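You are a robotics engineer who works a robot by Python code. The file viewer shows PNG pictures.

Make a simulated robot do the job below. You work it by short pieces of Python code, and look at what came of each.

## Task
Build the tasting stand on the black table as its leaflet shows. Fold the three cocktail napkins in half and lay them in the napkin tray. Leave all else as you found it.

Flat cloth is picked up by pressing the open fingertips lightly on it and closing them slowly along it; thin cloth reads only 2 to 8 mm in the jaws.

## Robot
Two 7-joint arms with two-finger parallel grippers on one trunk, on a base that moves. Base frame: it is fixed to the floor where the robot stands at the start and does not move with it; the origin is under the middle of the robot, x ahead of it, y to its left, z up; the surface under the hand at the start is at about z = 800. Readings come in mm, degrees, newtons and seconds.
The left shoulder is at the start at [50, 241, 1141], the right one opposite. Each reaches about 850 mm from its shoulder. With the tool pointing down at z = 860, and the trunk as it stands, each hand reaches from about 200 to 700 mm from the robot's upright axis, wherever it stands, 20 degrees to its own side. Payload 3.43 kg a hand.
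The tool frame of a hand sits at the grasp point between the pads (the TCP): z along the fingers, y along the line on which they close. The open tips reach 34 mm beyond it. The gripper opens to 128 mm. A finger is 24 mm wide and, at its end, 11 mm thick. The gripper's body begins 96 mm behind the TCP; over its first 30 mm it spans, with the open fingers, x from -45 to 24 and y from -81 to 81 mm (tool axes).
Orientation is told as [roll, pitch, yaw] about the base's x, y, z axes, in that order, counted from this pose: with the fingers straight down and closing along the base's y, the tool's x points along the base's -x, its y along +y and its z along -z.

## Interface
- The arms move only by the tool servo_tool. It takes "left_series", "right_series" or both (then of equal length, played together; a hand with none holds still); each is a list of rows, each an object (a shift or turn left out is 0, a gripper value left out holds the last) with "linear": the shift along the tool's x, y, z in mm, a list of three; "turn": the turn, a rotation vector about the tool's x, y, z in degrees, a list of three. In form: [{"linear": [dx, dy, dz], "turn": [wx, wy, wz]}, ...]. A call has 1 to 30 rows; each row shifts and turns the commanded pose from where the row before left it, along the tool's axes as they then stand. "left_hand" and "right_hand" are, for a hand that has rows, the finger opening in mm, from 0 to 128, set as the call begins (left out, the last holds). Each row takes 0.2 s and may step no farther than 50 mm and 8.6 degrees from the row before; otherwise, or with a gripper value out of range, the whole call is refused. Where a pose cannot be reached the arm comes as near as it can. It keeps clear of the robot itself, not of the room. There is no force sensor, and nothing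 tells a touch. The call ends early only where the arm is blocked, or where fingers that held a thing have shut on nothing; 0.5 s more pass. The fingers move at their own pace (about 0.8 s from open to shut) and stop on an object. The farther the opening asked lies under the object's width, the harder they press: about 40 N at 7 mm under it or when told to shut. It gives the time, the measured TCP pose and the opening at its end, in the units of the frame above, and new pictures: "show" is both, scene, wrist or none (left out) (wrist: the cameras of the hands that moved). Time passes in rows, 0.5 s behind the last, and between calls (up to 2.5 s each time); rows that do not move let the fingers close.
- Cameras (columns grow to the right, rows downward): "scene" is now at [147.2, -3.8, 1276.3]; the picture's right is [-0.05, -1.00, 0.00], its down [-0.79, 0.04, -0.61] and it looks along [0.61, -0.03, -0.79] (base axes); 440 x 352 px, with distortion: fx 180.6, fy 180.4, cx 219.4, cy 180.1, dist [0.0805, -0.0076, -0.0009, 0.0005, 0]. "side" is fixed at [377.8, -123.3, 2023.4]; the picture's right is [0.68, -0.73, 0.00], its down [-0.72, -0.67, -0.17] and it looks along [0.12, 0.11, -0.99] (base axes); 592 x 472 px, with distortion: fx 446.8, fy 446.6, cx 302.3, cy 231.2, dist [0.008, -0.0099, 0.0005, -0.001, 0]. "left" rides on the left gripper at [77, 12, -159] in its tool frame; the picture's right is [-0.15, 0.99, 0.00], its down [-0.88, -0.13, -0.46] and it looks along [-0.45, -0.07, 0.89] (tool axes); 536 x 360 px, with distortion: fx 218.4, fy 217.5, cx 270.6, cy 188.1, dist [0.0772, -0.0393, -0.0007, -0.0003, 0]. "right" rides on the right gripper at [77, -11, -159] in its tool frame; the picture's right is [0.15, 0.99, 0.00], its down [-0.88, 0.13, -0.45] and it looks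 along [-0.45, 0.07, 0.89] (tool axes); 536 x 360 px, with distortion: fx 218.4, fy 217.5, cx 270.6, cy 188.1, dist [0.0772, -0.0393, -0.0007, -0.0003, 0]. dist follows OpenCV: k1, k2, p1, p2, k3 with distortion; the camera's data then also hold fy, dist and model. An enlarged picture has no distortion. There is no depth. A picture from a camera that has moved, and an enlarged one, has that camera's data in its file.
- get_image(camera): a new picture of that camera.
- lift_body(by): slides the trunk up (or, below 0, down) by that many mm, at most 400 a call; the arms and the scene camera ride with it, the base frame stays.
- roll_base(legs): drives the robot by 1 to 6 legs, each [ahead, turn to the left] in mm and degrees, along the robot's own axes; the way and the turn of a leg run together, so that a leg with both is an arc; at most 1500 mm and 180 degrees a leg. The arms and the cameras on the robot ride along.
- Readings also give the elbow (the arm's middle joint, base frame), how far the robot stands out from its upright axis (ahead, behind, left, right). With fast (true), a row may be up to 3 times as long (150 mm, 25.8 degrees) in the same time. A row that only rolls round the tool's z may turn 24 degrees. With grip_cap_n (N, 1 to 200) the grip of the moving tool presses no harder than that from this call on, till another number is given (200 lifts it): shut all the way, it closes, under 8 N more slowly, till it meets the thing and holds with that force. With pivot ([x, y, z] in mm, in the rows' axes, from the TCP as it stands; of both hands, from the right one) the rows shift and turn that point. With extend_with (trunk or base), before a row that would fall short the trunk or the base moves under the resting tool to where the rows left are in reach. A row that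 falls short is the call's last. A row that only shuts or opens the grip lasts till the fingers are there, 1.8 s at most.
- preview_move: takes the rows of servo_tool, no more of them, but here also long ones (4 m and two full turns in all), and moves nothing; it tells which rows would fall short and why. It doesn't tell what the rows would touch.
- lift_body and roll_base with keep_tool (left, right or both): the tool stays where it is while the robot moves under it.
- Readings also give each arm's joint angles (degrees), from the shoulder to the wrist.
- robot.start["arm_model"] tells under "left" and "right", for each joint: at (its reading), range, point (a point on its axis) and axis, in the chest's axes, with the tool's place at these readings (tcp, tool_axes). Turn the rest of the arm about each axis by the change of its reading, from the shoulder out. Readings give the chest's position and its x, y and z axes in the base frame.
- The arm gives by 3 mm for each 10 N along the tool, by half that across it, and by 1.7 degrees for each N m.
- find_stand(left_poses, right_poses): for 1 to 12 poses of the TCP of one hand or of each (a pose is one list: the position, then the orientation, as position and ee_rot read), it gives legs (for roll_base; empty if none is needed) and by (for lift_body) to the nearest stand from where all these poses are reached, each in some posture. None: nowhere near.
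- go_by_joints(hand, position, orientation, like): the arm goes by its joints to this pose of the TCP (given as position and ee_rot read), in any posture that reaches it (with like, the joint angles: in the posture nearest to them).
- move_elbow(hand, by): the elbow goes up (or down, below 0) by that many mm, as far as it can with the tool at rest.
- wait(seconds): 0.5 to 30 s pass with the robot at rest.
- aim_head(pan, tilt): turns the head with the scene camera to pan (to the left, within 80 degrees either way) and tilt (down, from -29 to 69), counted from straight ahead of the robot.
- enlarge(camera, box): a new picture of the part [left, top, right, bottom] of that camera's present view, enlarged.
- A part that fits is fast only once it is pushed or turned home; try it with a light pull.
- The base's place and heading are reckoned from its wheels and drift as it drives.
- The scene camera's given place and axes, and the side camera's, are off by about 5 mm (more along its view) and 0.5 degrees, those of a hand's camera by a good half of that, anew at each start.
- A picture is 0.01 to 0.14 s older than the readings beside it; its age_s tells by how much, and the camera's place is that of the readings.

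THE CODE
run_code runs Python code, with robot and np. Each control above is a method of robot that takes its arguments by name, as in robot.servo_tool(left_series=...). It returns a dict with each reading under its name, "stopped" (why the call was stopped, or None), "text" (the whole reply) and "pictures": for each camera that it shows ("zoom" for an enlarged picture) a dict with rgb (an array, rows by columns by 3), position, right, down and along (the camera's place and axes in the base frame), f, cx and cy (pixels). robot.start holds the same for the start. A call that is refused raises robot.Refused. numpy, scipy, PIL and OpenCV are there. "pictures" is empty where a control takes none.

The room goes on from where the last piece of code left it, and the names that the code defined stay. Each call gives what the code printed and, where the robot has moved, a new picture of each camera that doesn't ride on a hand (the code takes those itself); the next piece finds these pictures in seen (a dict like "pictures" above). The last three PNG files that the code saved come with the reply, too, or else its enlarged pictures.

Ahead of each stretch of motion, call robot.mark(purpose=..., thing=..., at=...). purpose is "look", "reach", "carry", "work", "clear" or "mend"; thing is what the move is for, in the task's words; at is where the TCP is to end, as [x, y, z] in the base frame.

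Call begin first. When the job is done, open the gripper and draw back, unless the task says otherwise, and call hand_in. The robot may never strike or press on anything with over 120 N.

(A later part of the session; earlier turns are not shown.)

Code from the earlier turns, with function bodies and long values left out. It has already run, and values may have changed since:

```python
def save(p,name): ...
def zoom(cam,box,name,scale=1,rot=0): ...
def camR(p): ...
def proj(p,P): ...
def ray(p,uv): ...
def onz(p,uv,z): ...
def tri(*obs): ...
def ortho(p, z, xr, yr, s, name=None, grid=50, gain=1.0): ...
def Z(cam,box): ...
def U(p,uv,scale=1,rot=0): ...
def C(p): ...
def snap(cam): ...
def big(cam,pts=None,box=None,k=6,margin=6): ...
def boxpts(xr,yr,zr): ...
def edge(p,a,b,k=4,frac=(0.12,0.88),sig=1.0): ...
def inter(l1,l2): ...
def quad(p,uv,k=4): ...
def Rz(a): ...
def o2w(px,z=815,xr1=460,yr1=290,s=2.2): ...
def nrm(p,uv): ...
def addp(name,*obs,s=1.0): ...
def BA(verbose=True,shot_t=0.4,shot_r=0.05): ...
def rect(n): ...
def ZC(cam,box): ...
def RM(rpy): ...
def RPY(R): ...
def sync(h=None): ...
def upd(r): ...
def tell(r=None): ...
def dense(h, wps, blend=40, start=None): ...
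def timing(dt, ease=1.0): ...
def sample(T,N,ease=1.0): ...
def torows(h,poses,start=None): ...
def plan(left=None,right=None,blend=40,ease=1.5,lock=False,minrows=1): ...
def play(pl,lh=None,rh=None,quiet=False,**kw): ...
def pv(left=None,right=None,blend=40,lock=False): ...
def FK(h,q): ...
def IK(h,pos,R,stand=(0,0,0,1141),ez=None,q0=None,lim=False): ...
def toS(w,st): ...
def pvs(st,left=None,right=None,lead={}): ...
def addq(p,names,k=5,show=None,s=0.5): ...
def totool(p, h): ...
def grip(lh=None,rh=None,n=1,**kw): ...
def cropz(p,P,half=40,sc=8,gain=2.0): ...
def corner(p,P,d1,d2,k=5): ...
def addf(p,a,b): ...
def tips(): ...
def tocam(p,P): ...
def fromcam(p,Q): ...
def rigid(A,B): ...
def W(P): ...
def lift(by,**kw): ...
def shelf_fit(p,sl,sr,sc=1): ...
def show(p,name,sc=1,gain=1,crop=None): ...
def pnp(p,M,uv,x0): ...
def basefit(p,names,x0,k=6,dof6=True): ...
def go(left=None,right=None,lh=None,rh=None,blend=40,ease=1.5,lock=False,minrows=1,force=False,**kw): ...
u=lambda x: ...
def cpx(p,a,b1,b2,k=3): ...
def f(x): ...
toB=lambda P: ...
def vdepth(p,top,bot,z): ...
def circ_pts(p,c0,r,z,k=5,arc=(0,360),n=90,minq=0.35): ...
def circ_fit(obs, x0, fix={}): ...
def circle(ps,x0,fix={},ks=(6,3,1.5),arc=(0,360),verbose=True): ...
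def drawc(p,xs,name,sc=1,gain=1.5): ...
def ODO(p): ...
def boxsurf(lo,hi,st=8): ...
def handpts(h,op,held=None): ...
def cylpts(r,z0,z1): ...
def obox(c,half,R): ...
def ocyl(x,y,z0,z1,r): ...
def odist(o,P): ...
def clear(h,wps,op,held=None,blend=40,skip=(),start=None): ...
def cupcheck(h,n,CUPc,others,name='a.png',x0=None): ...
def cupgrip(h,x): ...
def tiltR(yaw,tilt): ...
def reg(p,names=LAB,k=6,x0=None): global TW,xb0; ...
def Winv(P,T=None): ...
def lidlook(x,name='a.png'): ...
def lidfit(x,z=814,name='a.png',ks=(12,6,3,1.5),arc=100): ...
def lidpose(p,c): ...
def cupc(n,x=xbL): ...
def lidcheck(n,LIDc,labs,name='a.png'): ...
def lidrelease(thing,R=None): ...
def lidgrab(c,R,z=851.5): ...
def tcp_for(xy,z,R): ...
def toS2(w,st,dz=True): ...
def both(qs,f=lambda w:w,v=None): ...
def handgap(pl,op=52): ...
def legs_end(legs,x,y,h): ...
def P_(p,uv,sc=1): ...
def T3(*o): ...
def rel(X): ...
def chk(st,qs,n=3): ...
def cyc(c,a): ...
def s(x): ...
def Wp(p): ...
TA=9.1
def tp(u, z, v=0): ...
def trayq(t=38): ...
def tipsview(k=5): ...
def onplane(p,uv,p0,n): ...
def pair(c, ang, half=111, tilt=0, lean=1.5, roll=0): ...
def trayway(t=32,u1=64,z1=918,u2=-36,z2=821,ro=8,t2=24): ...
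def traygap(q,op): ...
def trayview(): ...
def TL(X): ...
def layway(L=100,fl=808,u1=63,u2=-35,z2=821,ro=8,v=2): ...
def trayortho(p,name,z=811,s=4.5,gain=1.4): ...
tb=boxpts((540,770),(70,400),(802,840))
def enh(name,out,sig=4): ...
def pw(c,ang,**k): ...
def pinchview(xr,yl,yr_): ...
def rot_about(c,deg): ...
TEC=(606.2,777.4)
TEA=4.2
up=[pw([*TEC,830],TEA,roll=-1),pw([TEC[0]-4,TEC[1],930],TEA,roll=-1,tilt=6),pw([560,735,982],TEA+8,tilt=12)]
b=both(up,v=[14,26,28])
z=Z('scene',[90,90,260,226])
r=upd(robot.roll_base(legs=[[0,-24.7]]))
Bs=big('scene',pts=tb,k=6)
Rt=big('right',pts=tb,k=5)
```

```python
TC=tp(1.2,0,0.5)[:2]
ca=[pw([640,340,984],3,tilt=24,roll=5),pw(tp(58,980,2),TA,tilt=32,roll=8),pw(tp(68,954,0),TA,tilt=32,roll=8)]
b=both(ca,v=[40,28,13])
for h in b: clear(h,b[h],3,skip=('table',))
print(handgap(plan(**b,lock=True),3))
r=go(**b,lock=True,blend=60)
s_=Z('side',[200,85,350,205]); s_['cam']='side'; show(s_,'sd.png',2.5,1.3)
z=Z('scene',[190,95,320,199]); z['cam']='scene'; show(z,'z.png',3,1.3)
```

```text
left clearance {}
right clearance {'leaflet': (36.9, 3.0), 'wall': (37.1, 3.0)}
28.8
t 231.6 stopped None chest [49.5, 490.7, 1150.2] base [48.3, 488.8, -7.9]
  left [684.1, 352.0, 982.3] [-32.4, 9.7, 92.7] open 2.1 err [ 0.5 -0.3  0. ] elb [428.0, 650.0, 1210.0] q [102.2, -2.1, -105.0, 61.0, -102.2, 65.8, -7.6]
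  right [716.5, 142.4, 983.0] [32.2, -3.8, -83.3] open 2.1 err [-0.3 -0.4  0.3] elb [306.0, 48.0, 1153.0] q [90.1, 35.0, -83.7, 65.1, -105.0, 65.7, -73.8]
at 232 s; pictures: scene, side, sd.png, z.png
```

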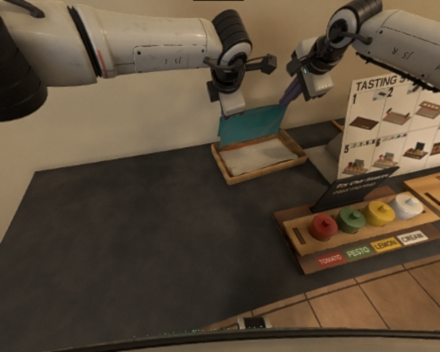

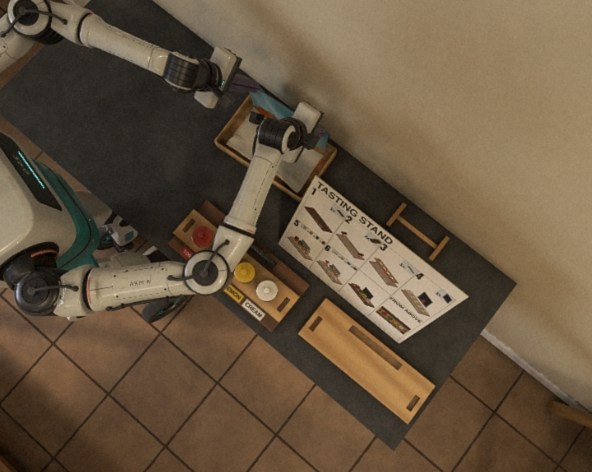

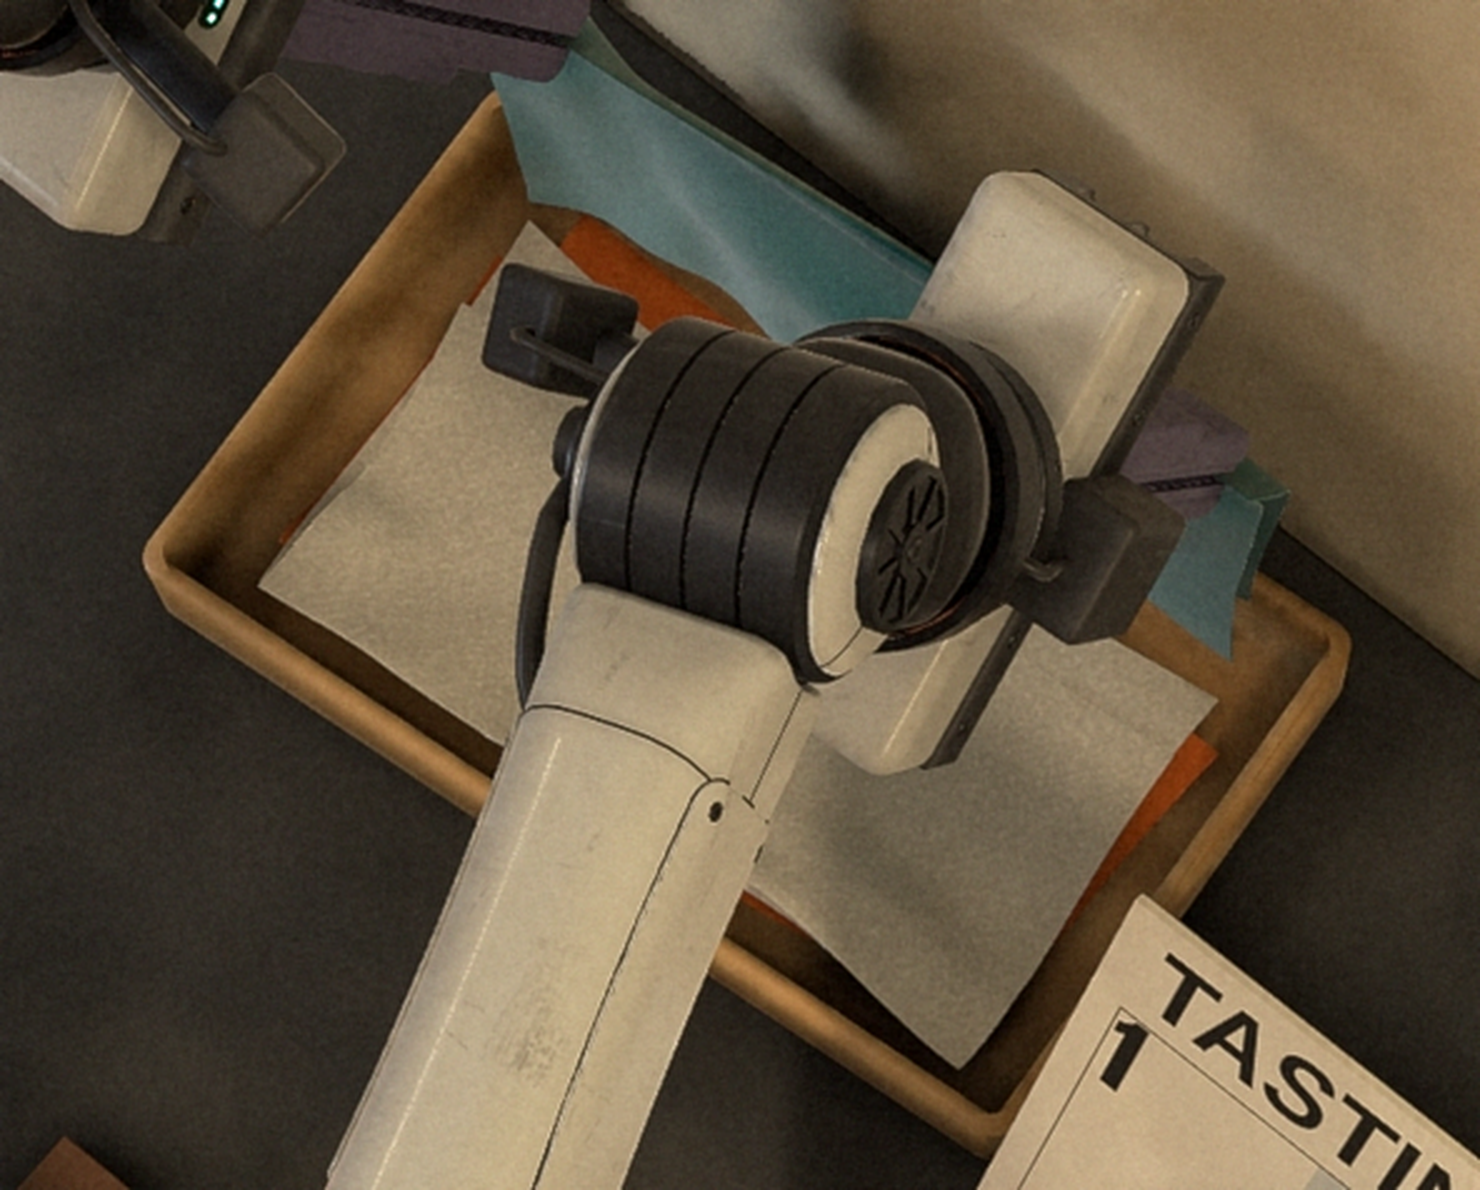

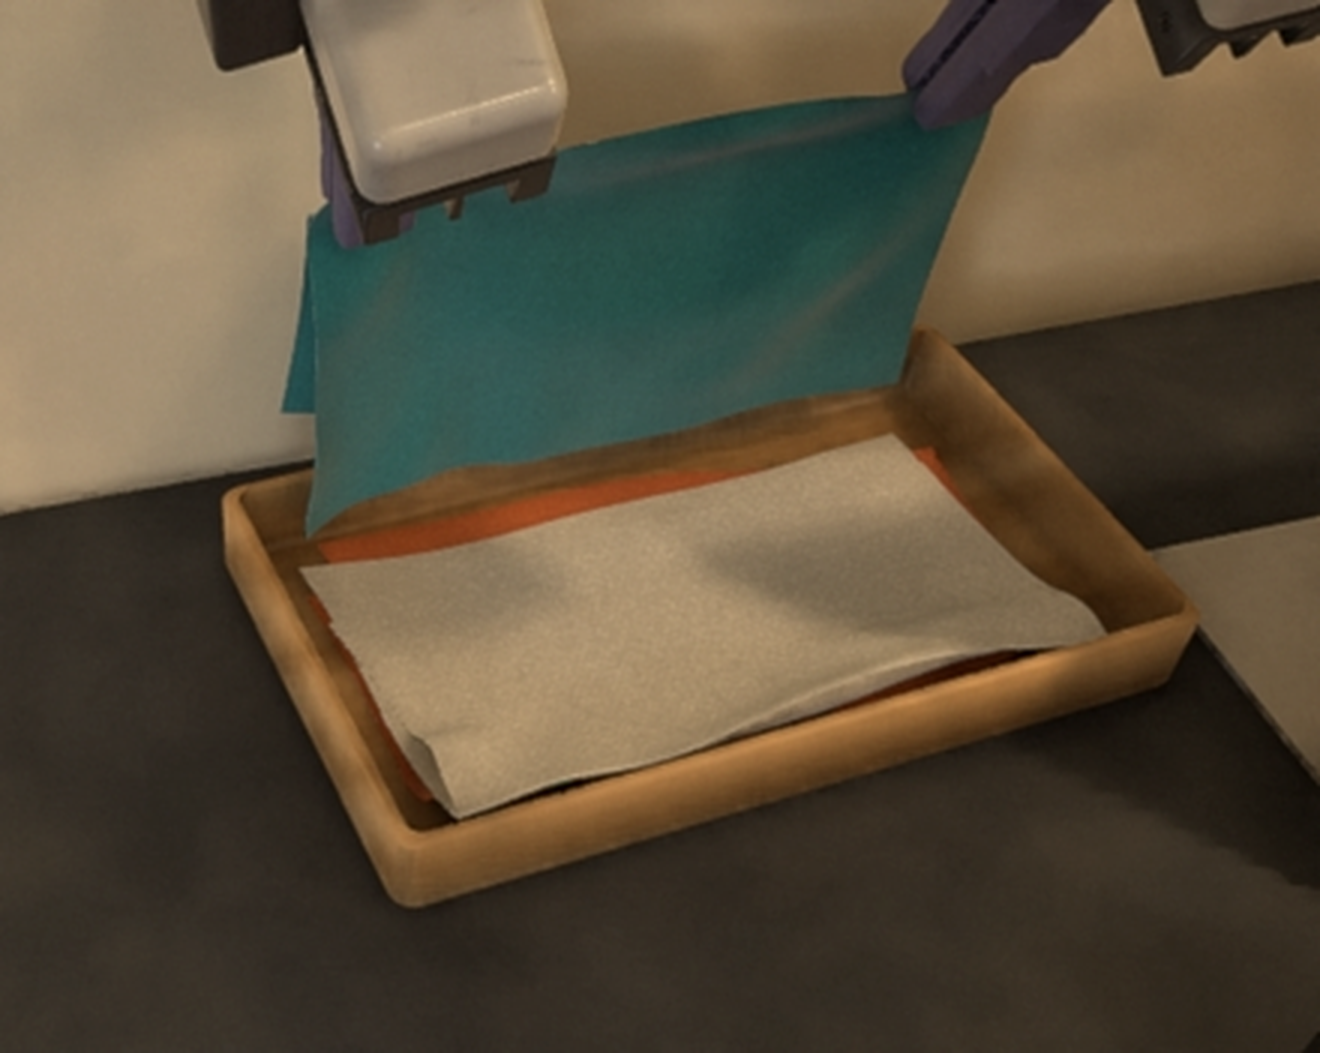

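```python
cz,cs=C(z),ODO(s_)
for n,u1,u2 in[('teal near L',(308,537),(529,200)),('teal near R',(899,382),(1231,661)),('white crease L',(457,819),(258,586)),('white loop L',(425,738),(360,465)),('white L',(301,568),(530,220))]:
    X,e=tri((cz,P_(z,u1,3)),(cs,P_(s_,u2,2.5))); print(n,TL(X),e)
v0=0
lay=[pw(tp(68,941,v0),TA,tilt=32,roll=8),pw(tp(47,924,v0),TA,tilt=30,roll=8),pw(tp(-34,840,v0),TA,tilt=24,roll=8)]
print(traygap(lay[-1],16))
r=go(**both(lay,v=[10,13,16]),lock=True,blend=8)
Lt=big('left',box=[120,0,330,215],k=5); trayortho(C(Lt),'o1.png',z=820,gain=1.3)
Rt=big('right',box=[230,0,420,200],k=5); trayortho(C(Rt),'o2.png',z=820,gain=1.2)
s_=Z('side',[200,85,350,205]); s_['cam']='side'; show(s_,'sd.png',2.5,1.5)
```

```text
teal near L [ 63.7 123.4 830.6] [0.6, 0.6]
teal near R [  64.1 -122.1  833.9] [0.1, 0.1]
white crease L [-72.8 121.3 823.5] [0.7, 0.7]
white loop L [-29.1 117.7 819.4] [3.5, 3.5]
white L [ 64.3 125.5 815.3] [0.1, 0.1]
{'left': {'floor': np.float64(21.7), 'near': np.float64(27.9), 'side': np.float64(25.5)}, 'right': {'floor': np.float64(23.0), 'near': np.float64(28.4), 'side': np.float64(26.5)}}
t 235.1 stopped None chest [49.5, 490.7, 1150.2] base [48.4, 488.8, -7.9]
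  left [587.2, 336.7, 871.1] [-24.4, 10.6, 94.3] open 2.1 err [ 0.3 -0.1  0.7] elb [434.0, 652.0, 1168.0] q [94.6, -1.7, -109.0, 76.0, -107.5, 63.8, 10.2]
  right [619.5, 127.4, 870.6] [24.1, -3.9, -83.0] open 2.1 err [-0.7  0.  -0.4] elb [253.0, -0.0, 1115.0] q [80.8, 48.0, -88.0, 85.5, -109.5, 64.1, -64.5]
at 235 s; pictures: scene, side, o1.png, o2.png, sd.png
```

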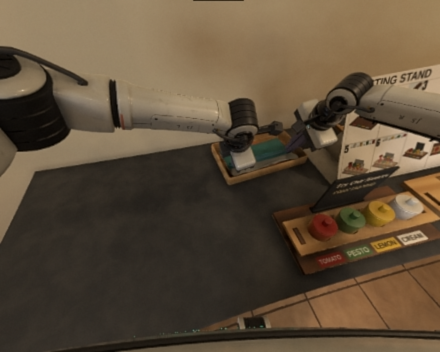

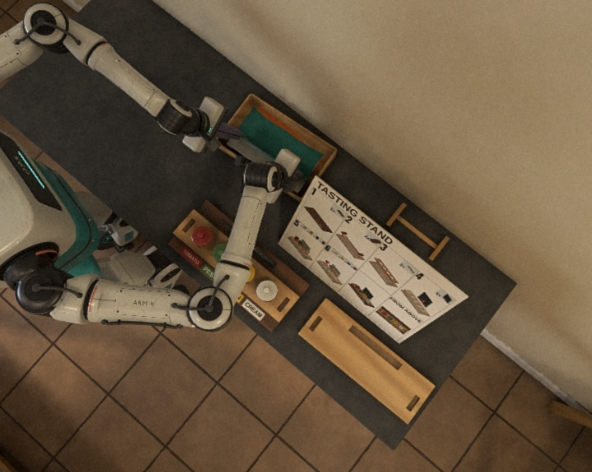

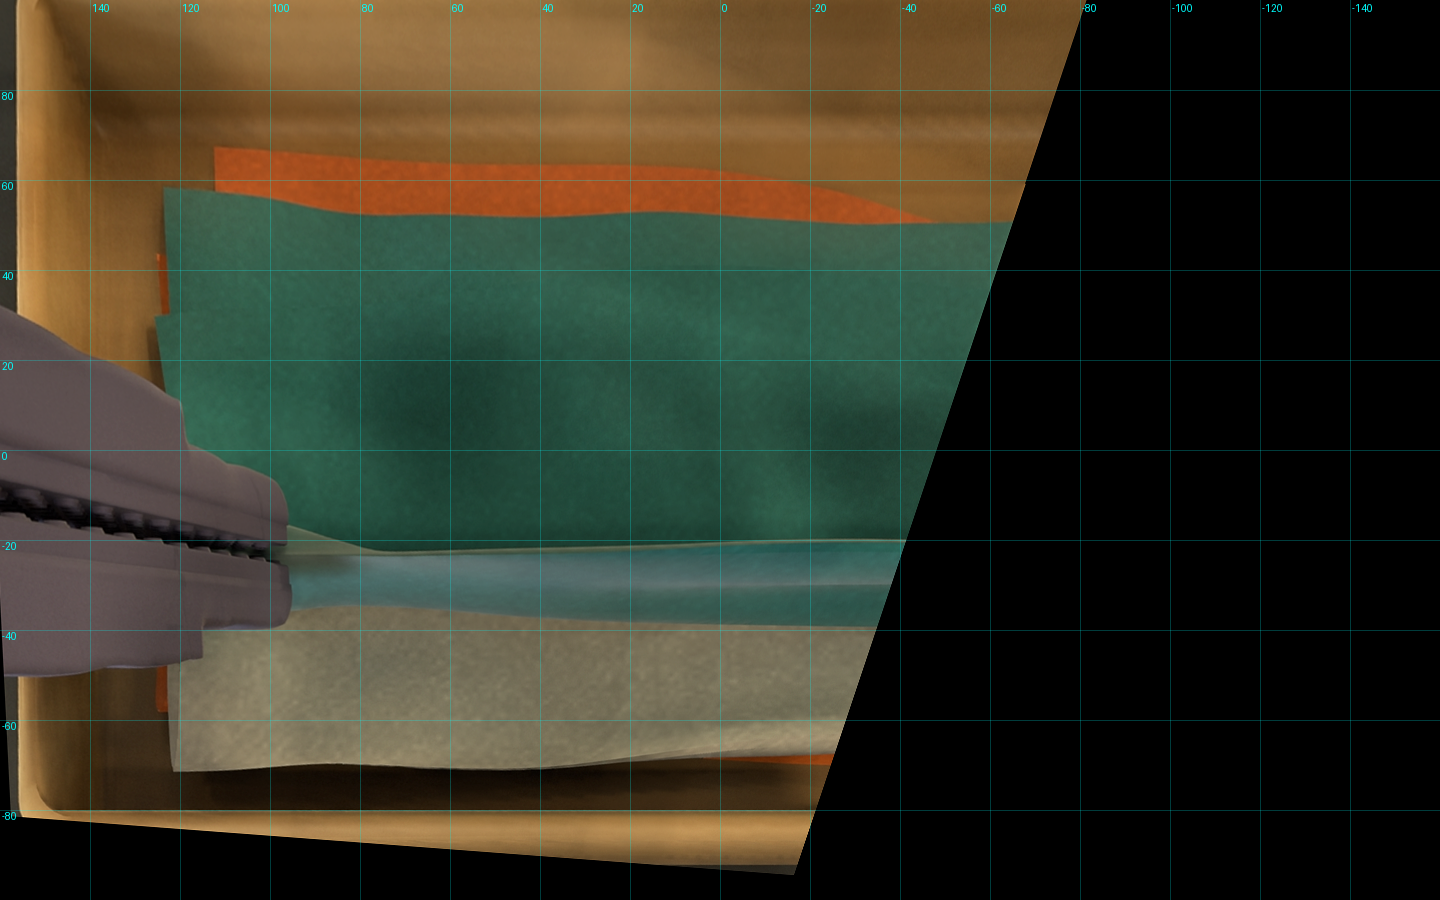

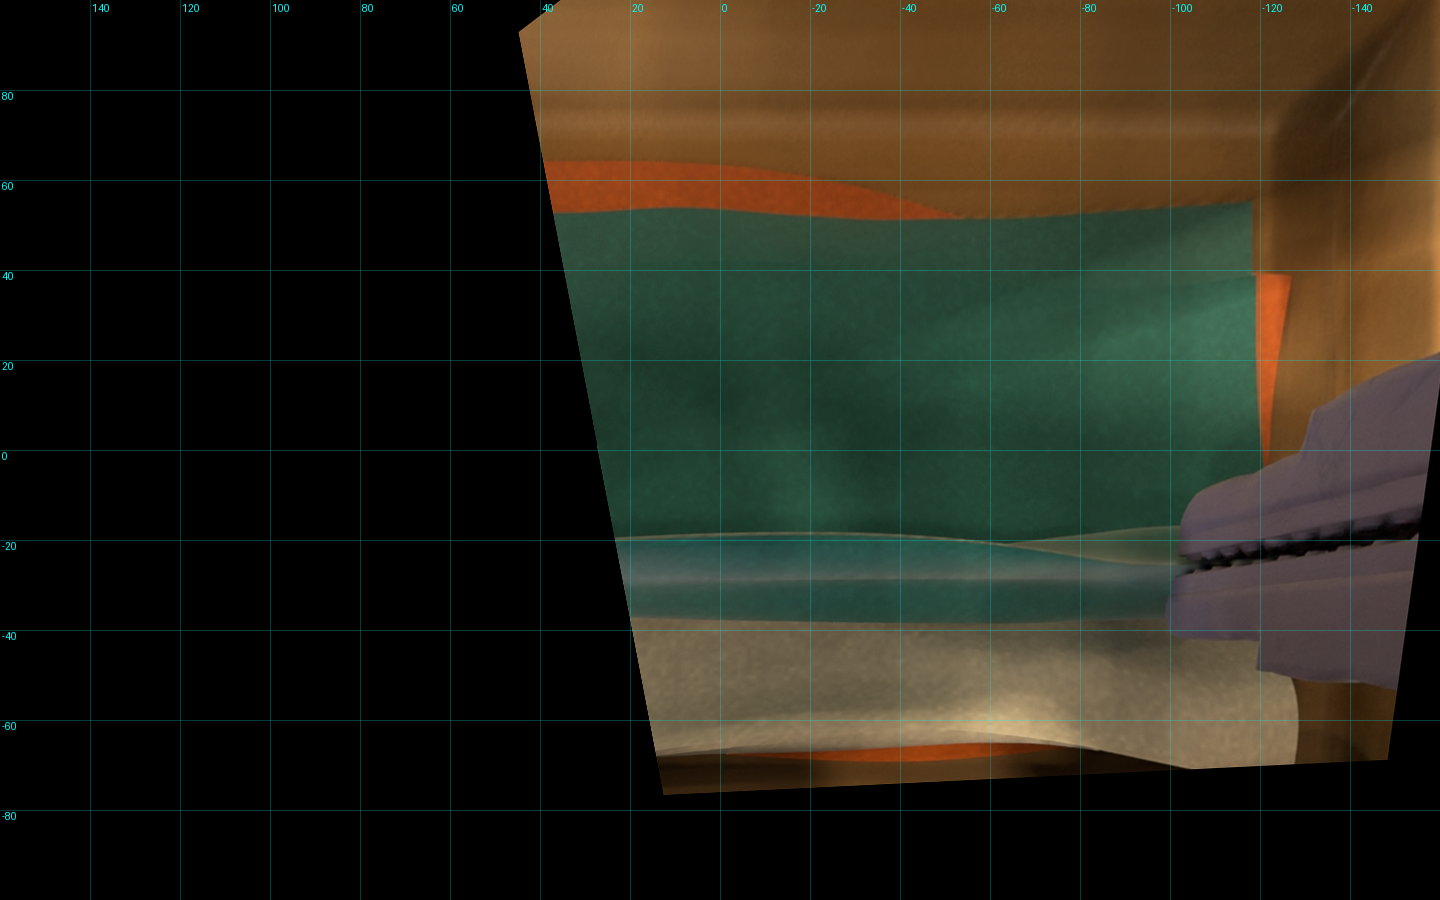

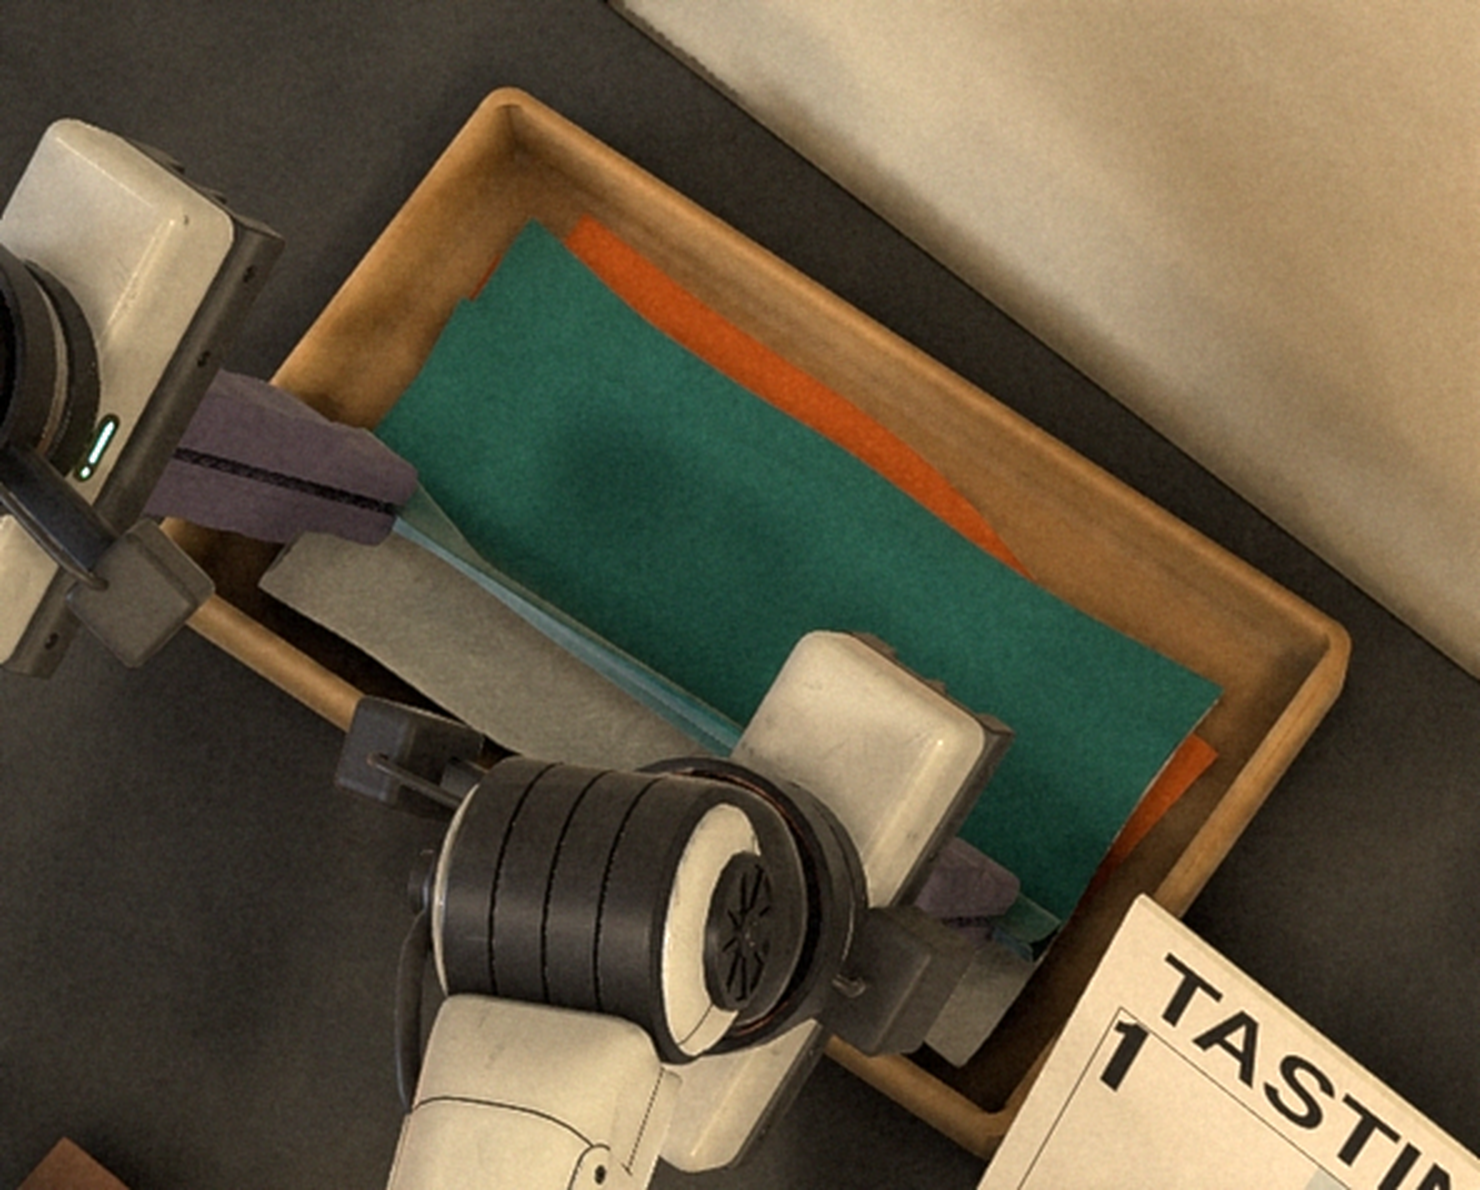

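```python
r=go(**both([pw(tp(-46,838,0),TA,tilt=25,roll=8)],v=[8]),lock=True)
Lt=big('left',box=[120,0,330,215],k=5); trayortho(C(Lt),'o1.png',z=820,gain=1.3)
s_=Z('side',[200,85,350,205]); s_['cam']='side'; show(s_,'sd.png',2.5,1.5)
z=Z('scene',[205,110,315,198]); z['cam']='scene'; show(z,'z.png',3,1.4)
```

```text
t 236.3 stopped None chest [49.5, 490.7, 1149.9] base [48.3, 488.8, -7.9]
  left [574.9, 334.4, 868.6] [-25.5, 10.4, 94.1] open 2.1 err [ 0.3 -0.5  0.4] elb [433.0, 648.0, 1173.0] q [95.7, -2.4, -110.7, 78.7, -108.7, 63.8, 14.2]
  right [607.8, 125.3, 868.7] [25.1, -4.1, -83.0] open 2.1 err [-0.1 -0.1 -0. ] elb [241.0, -9.0, 1114.0] q [80.2, 50.6, -88.2, 89.5, -111.3, 63.3, -62.4]
at 236 s; pictures: scene, side, o1.png, sd.png, z.png
```

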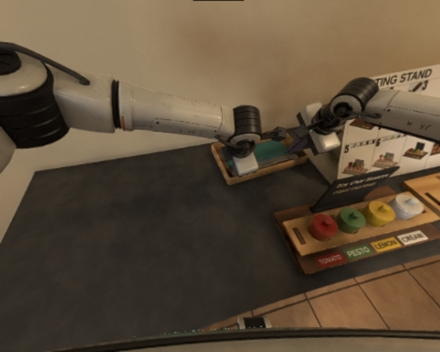

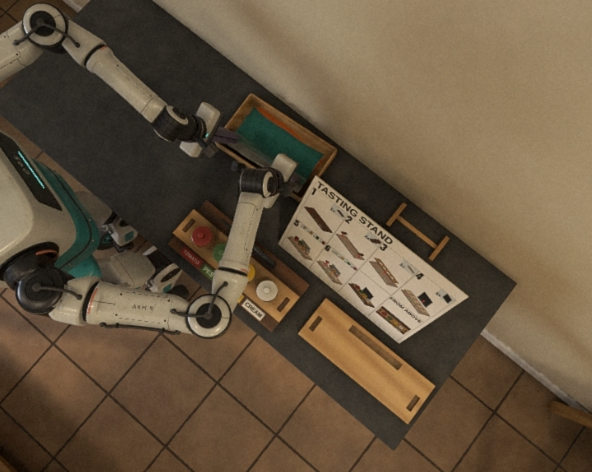

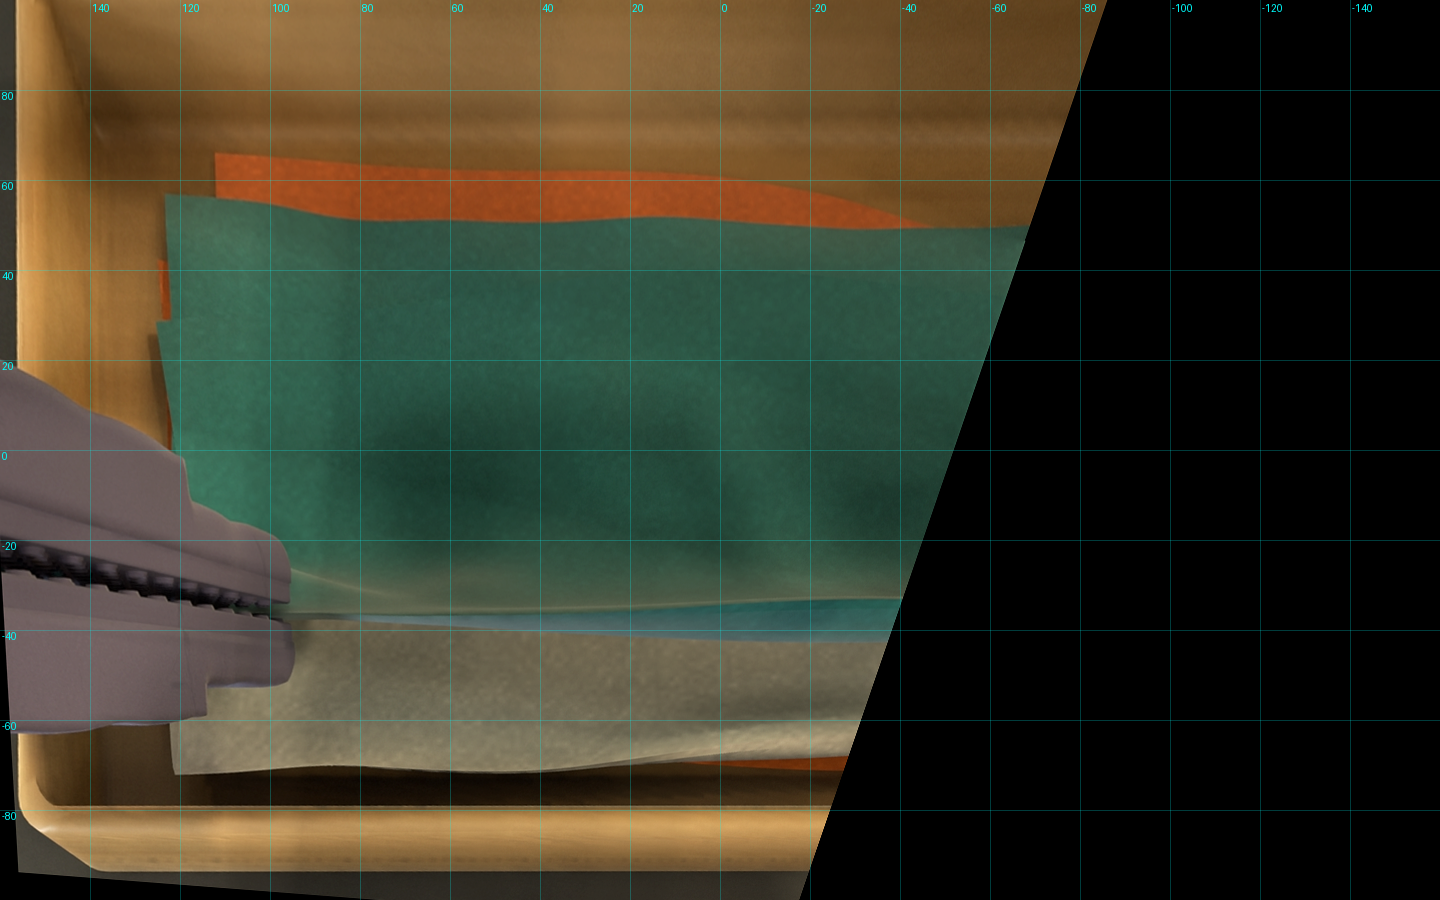

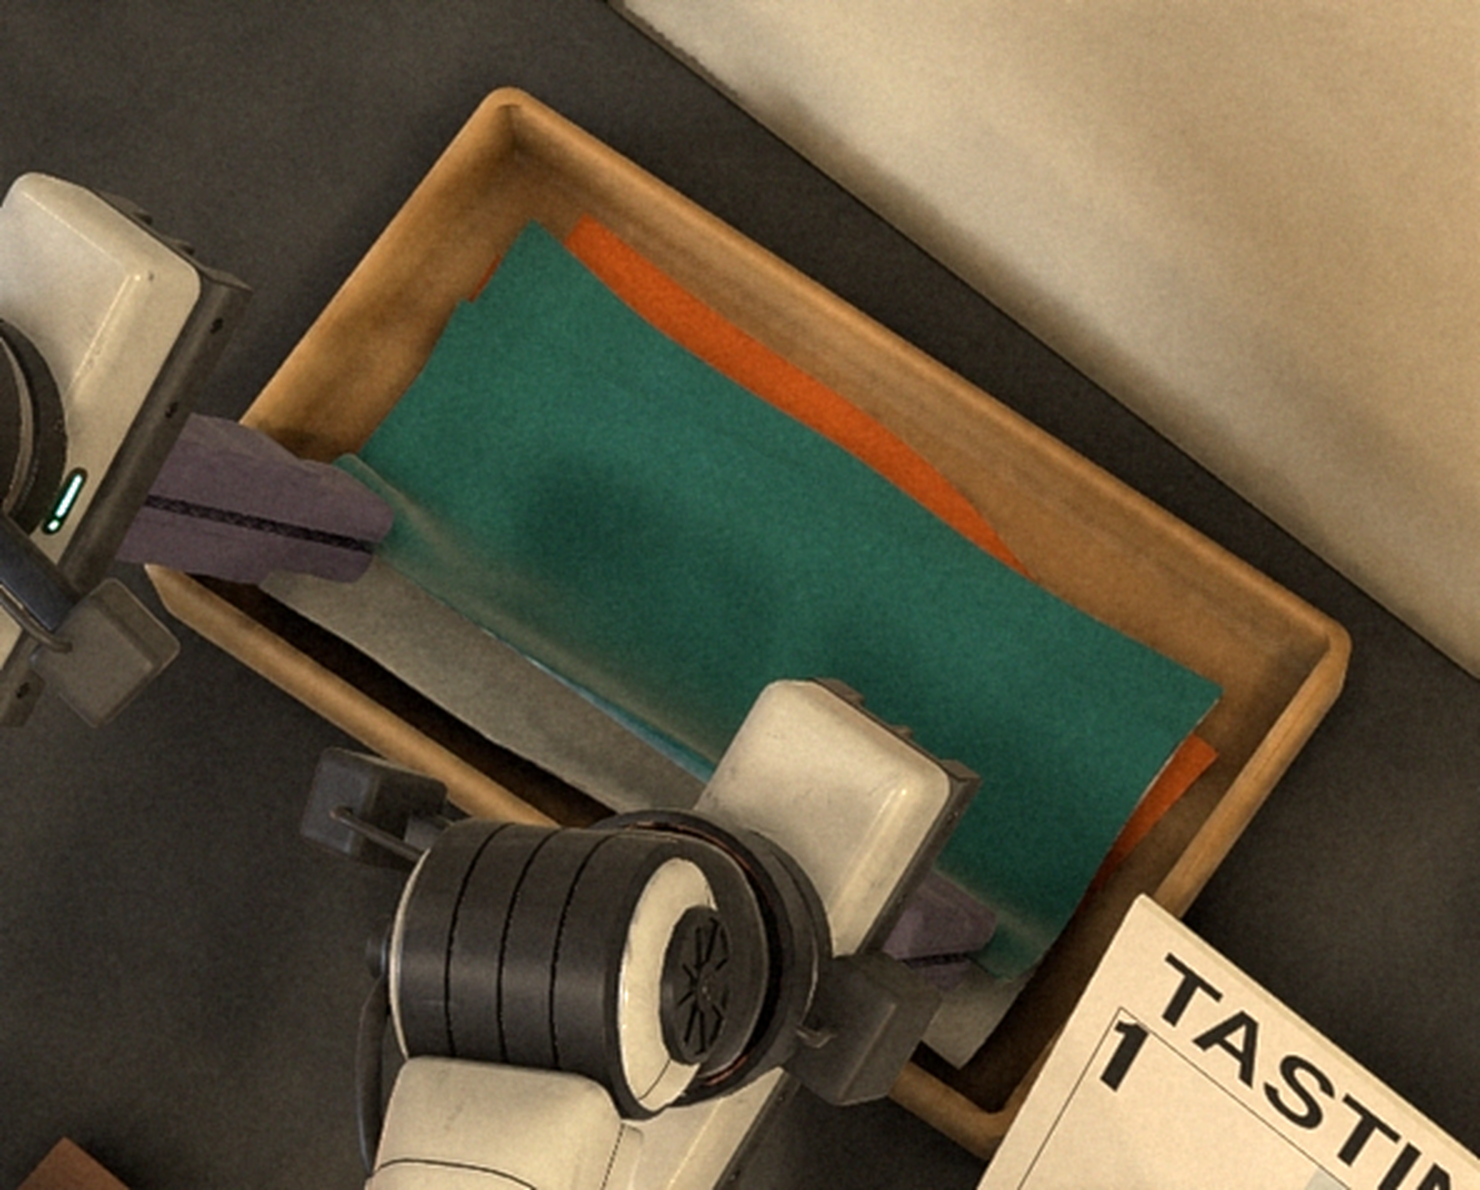

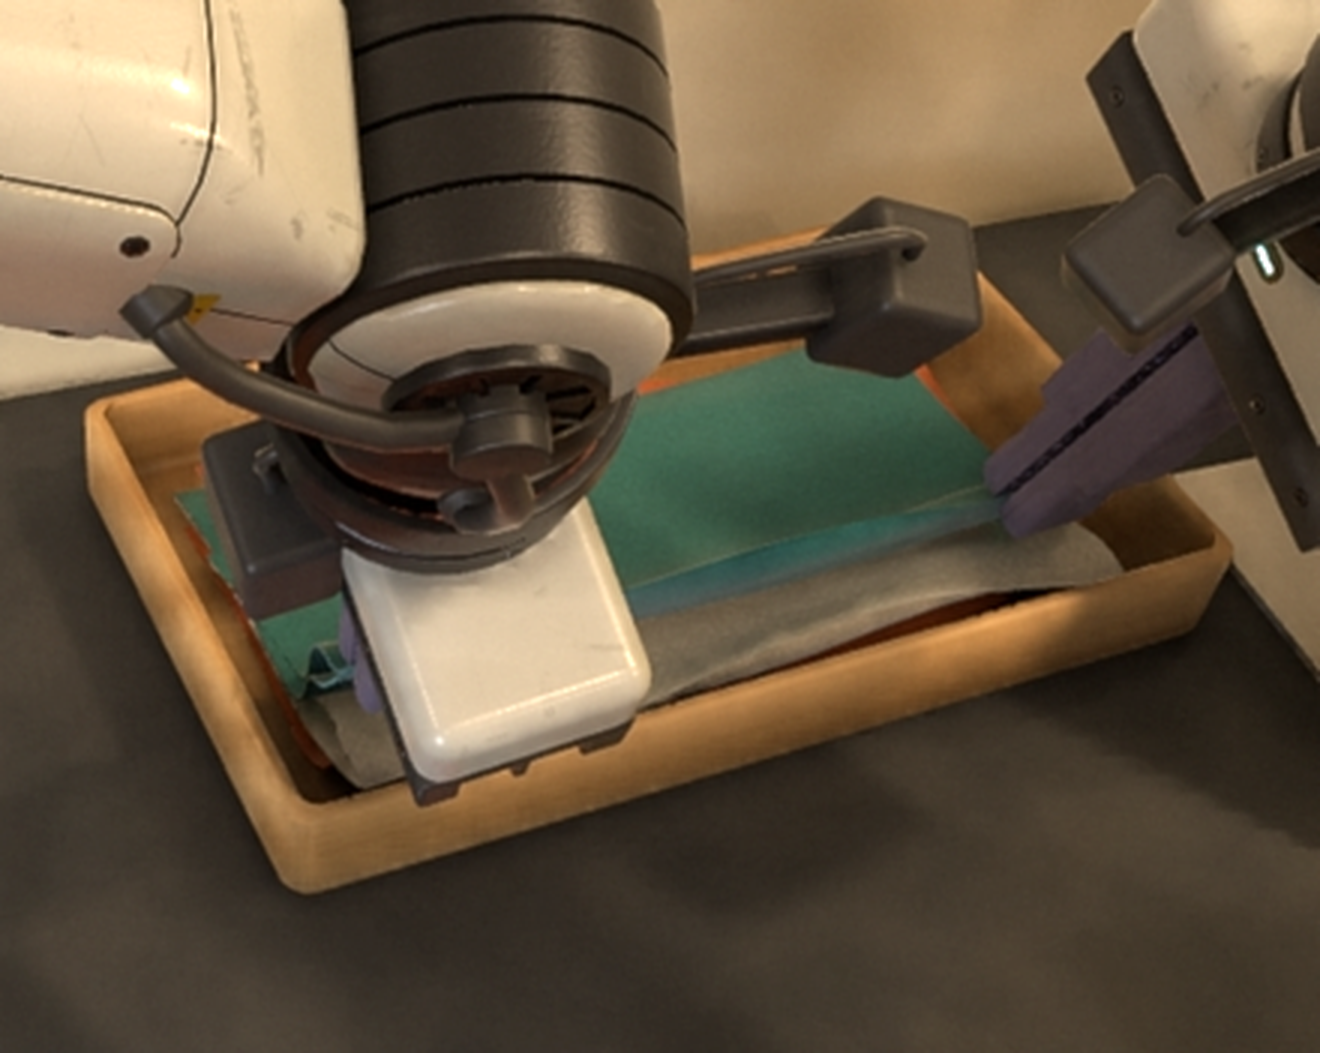

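```python
robot.mark(purpose='clear',thing='teal cocktail napkin',at=[370,600,1010])
grip(lh=16,rh=16)
qs=[pw(tp(-59,868,3),TA,tilt=25,roll=8),pw([515,335,930],5,tilt=14,roll=4)]
b=both(qs,v=[16,40])
for h in b: clear(h,b[h],16,skip=('table','tray'))
r=go(**b,lock=True,blend=15)
Sd=big('side',pts=tb,k=6); trayortho(ODO(Sd),'o3.png',z=822,gain=1.5)
z=Z('scene',[205,110,315,198]); z['cam']='scene'; show(z,'z.png',3,1.4)
Rt=big('right',pts=tb,k=4); show(Rt,'Rt.png',1.4,1.3)
```

```text
t 237.1 stopped None chest [49.4, 490.7, 1149.9] base [48.3, 488.8, -7.9]
  left [574.6, 334.2, 868.6] [-25.5, 10.4, 94.1] open 15.9 err [ 0.  -0.7  0.4] elb [433.0, 648.0, 1173.0] q [95.6, -2.5, -110.6, 78.7, -108.7, 63.8, 14.2]
  right [607.7, 125.0, 868.6] [25.0, -4.1, -83.1] open 15.9 err [-0.2 -0.4 -0.1] elb [241.0, -9.0, 1114.0] q [80.2, 50.6, -88.2, 89.5, -111.3, 63.3, -62.4]
left clearance {}
right clearance {'leaflet': (29.5, 0.0)}
t 239.5 stopped None chest [49.5, 490.5, 1148.4] base [48.3, 488.7, -7.9]
  left [496.8, 441.7, 963.1] [-14.1, 7.2, 92.9] open 15.9 err [-0.6 -0.6  0.4] elb [428.0, 765.0, 1234.0] q [107.3, 19.2, -101.1, 105.8, -90.7, 75.2, 8.9]
  right [515.5, 230.7, 962.9] [14.1, -0.8, -85.3] open 15.9 err [-0.3 -0.3 -0.1] elb [261.0, 4.0, 1160.0] q [92.6, 46.6, -85.3, 107.0, -97.4, 86.9, -42.3]
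at 240 s; pictures: scene, side, o3.png, z.png, Rt.png
```

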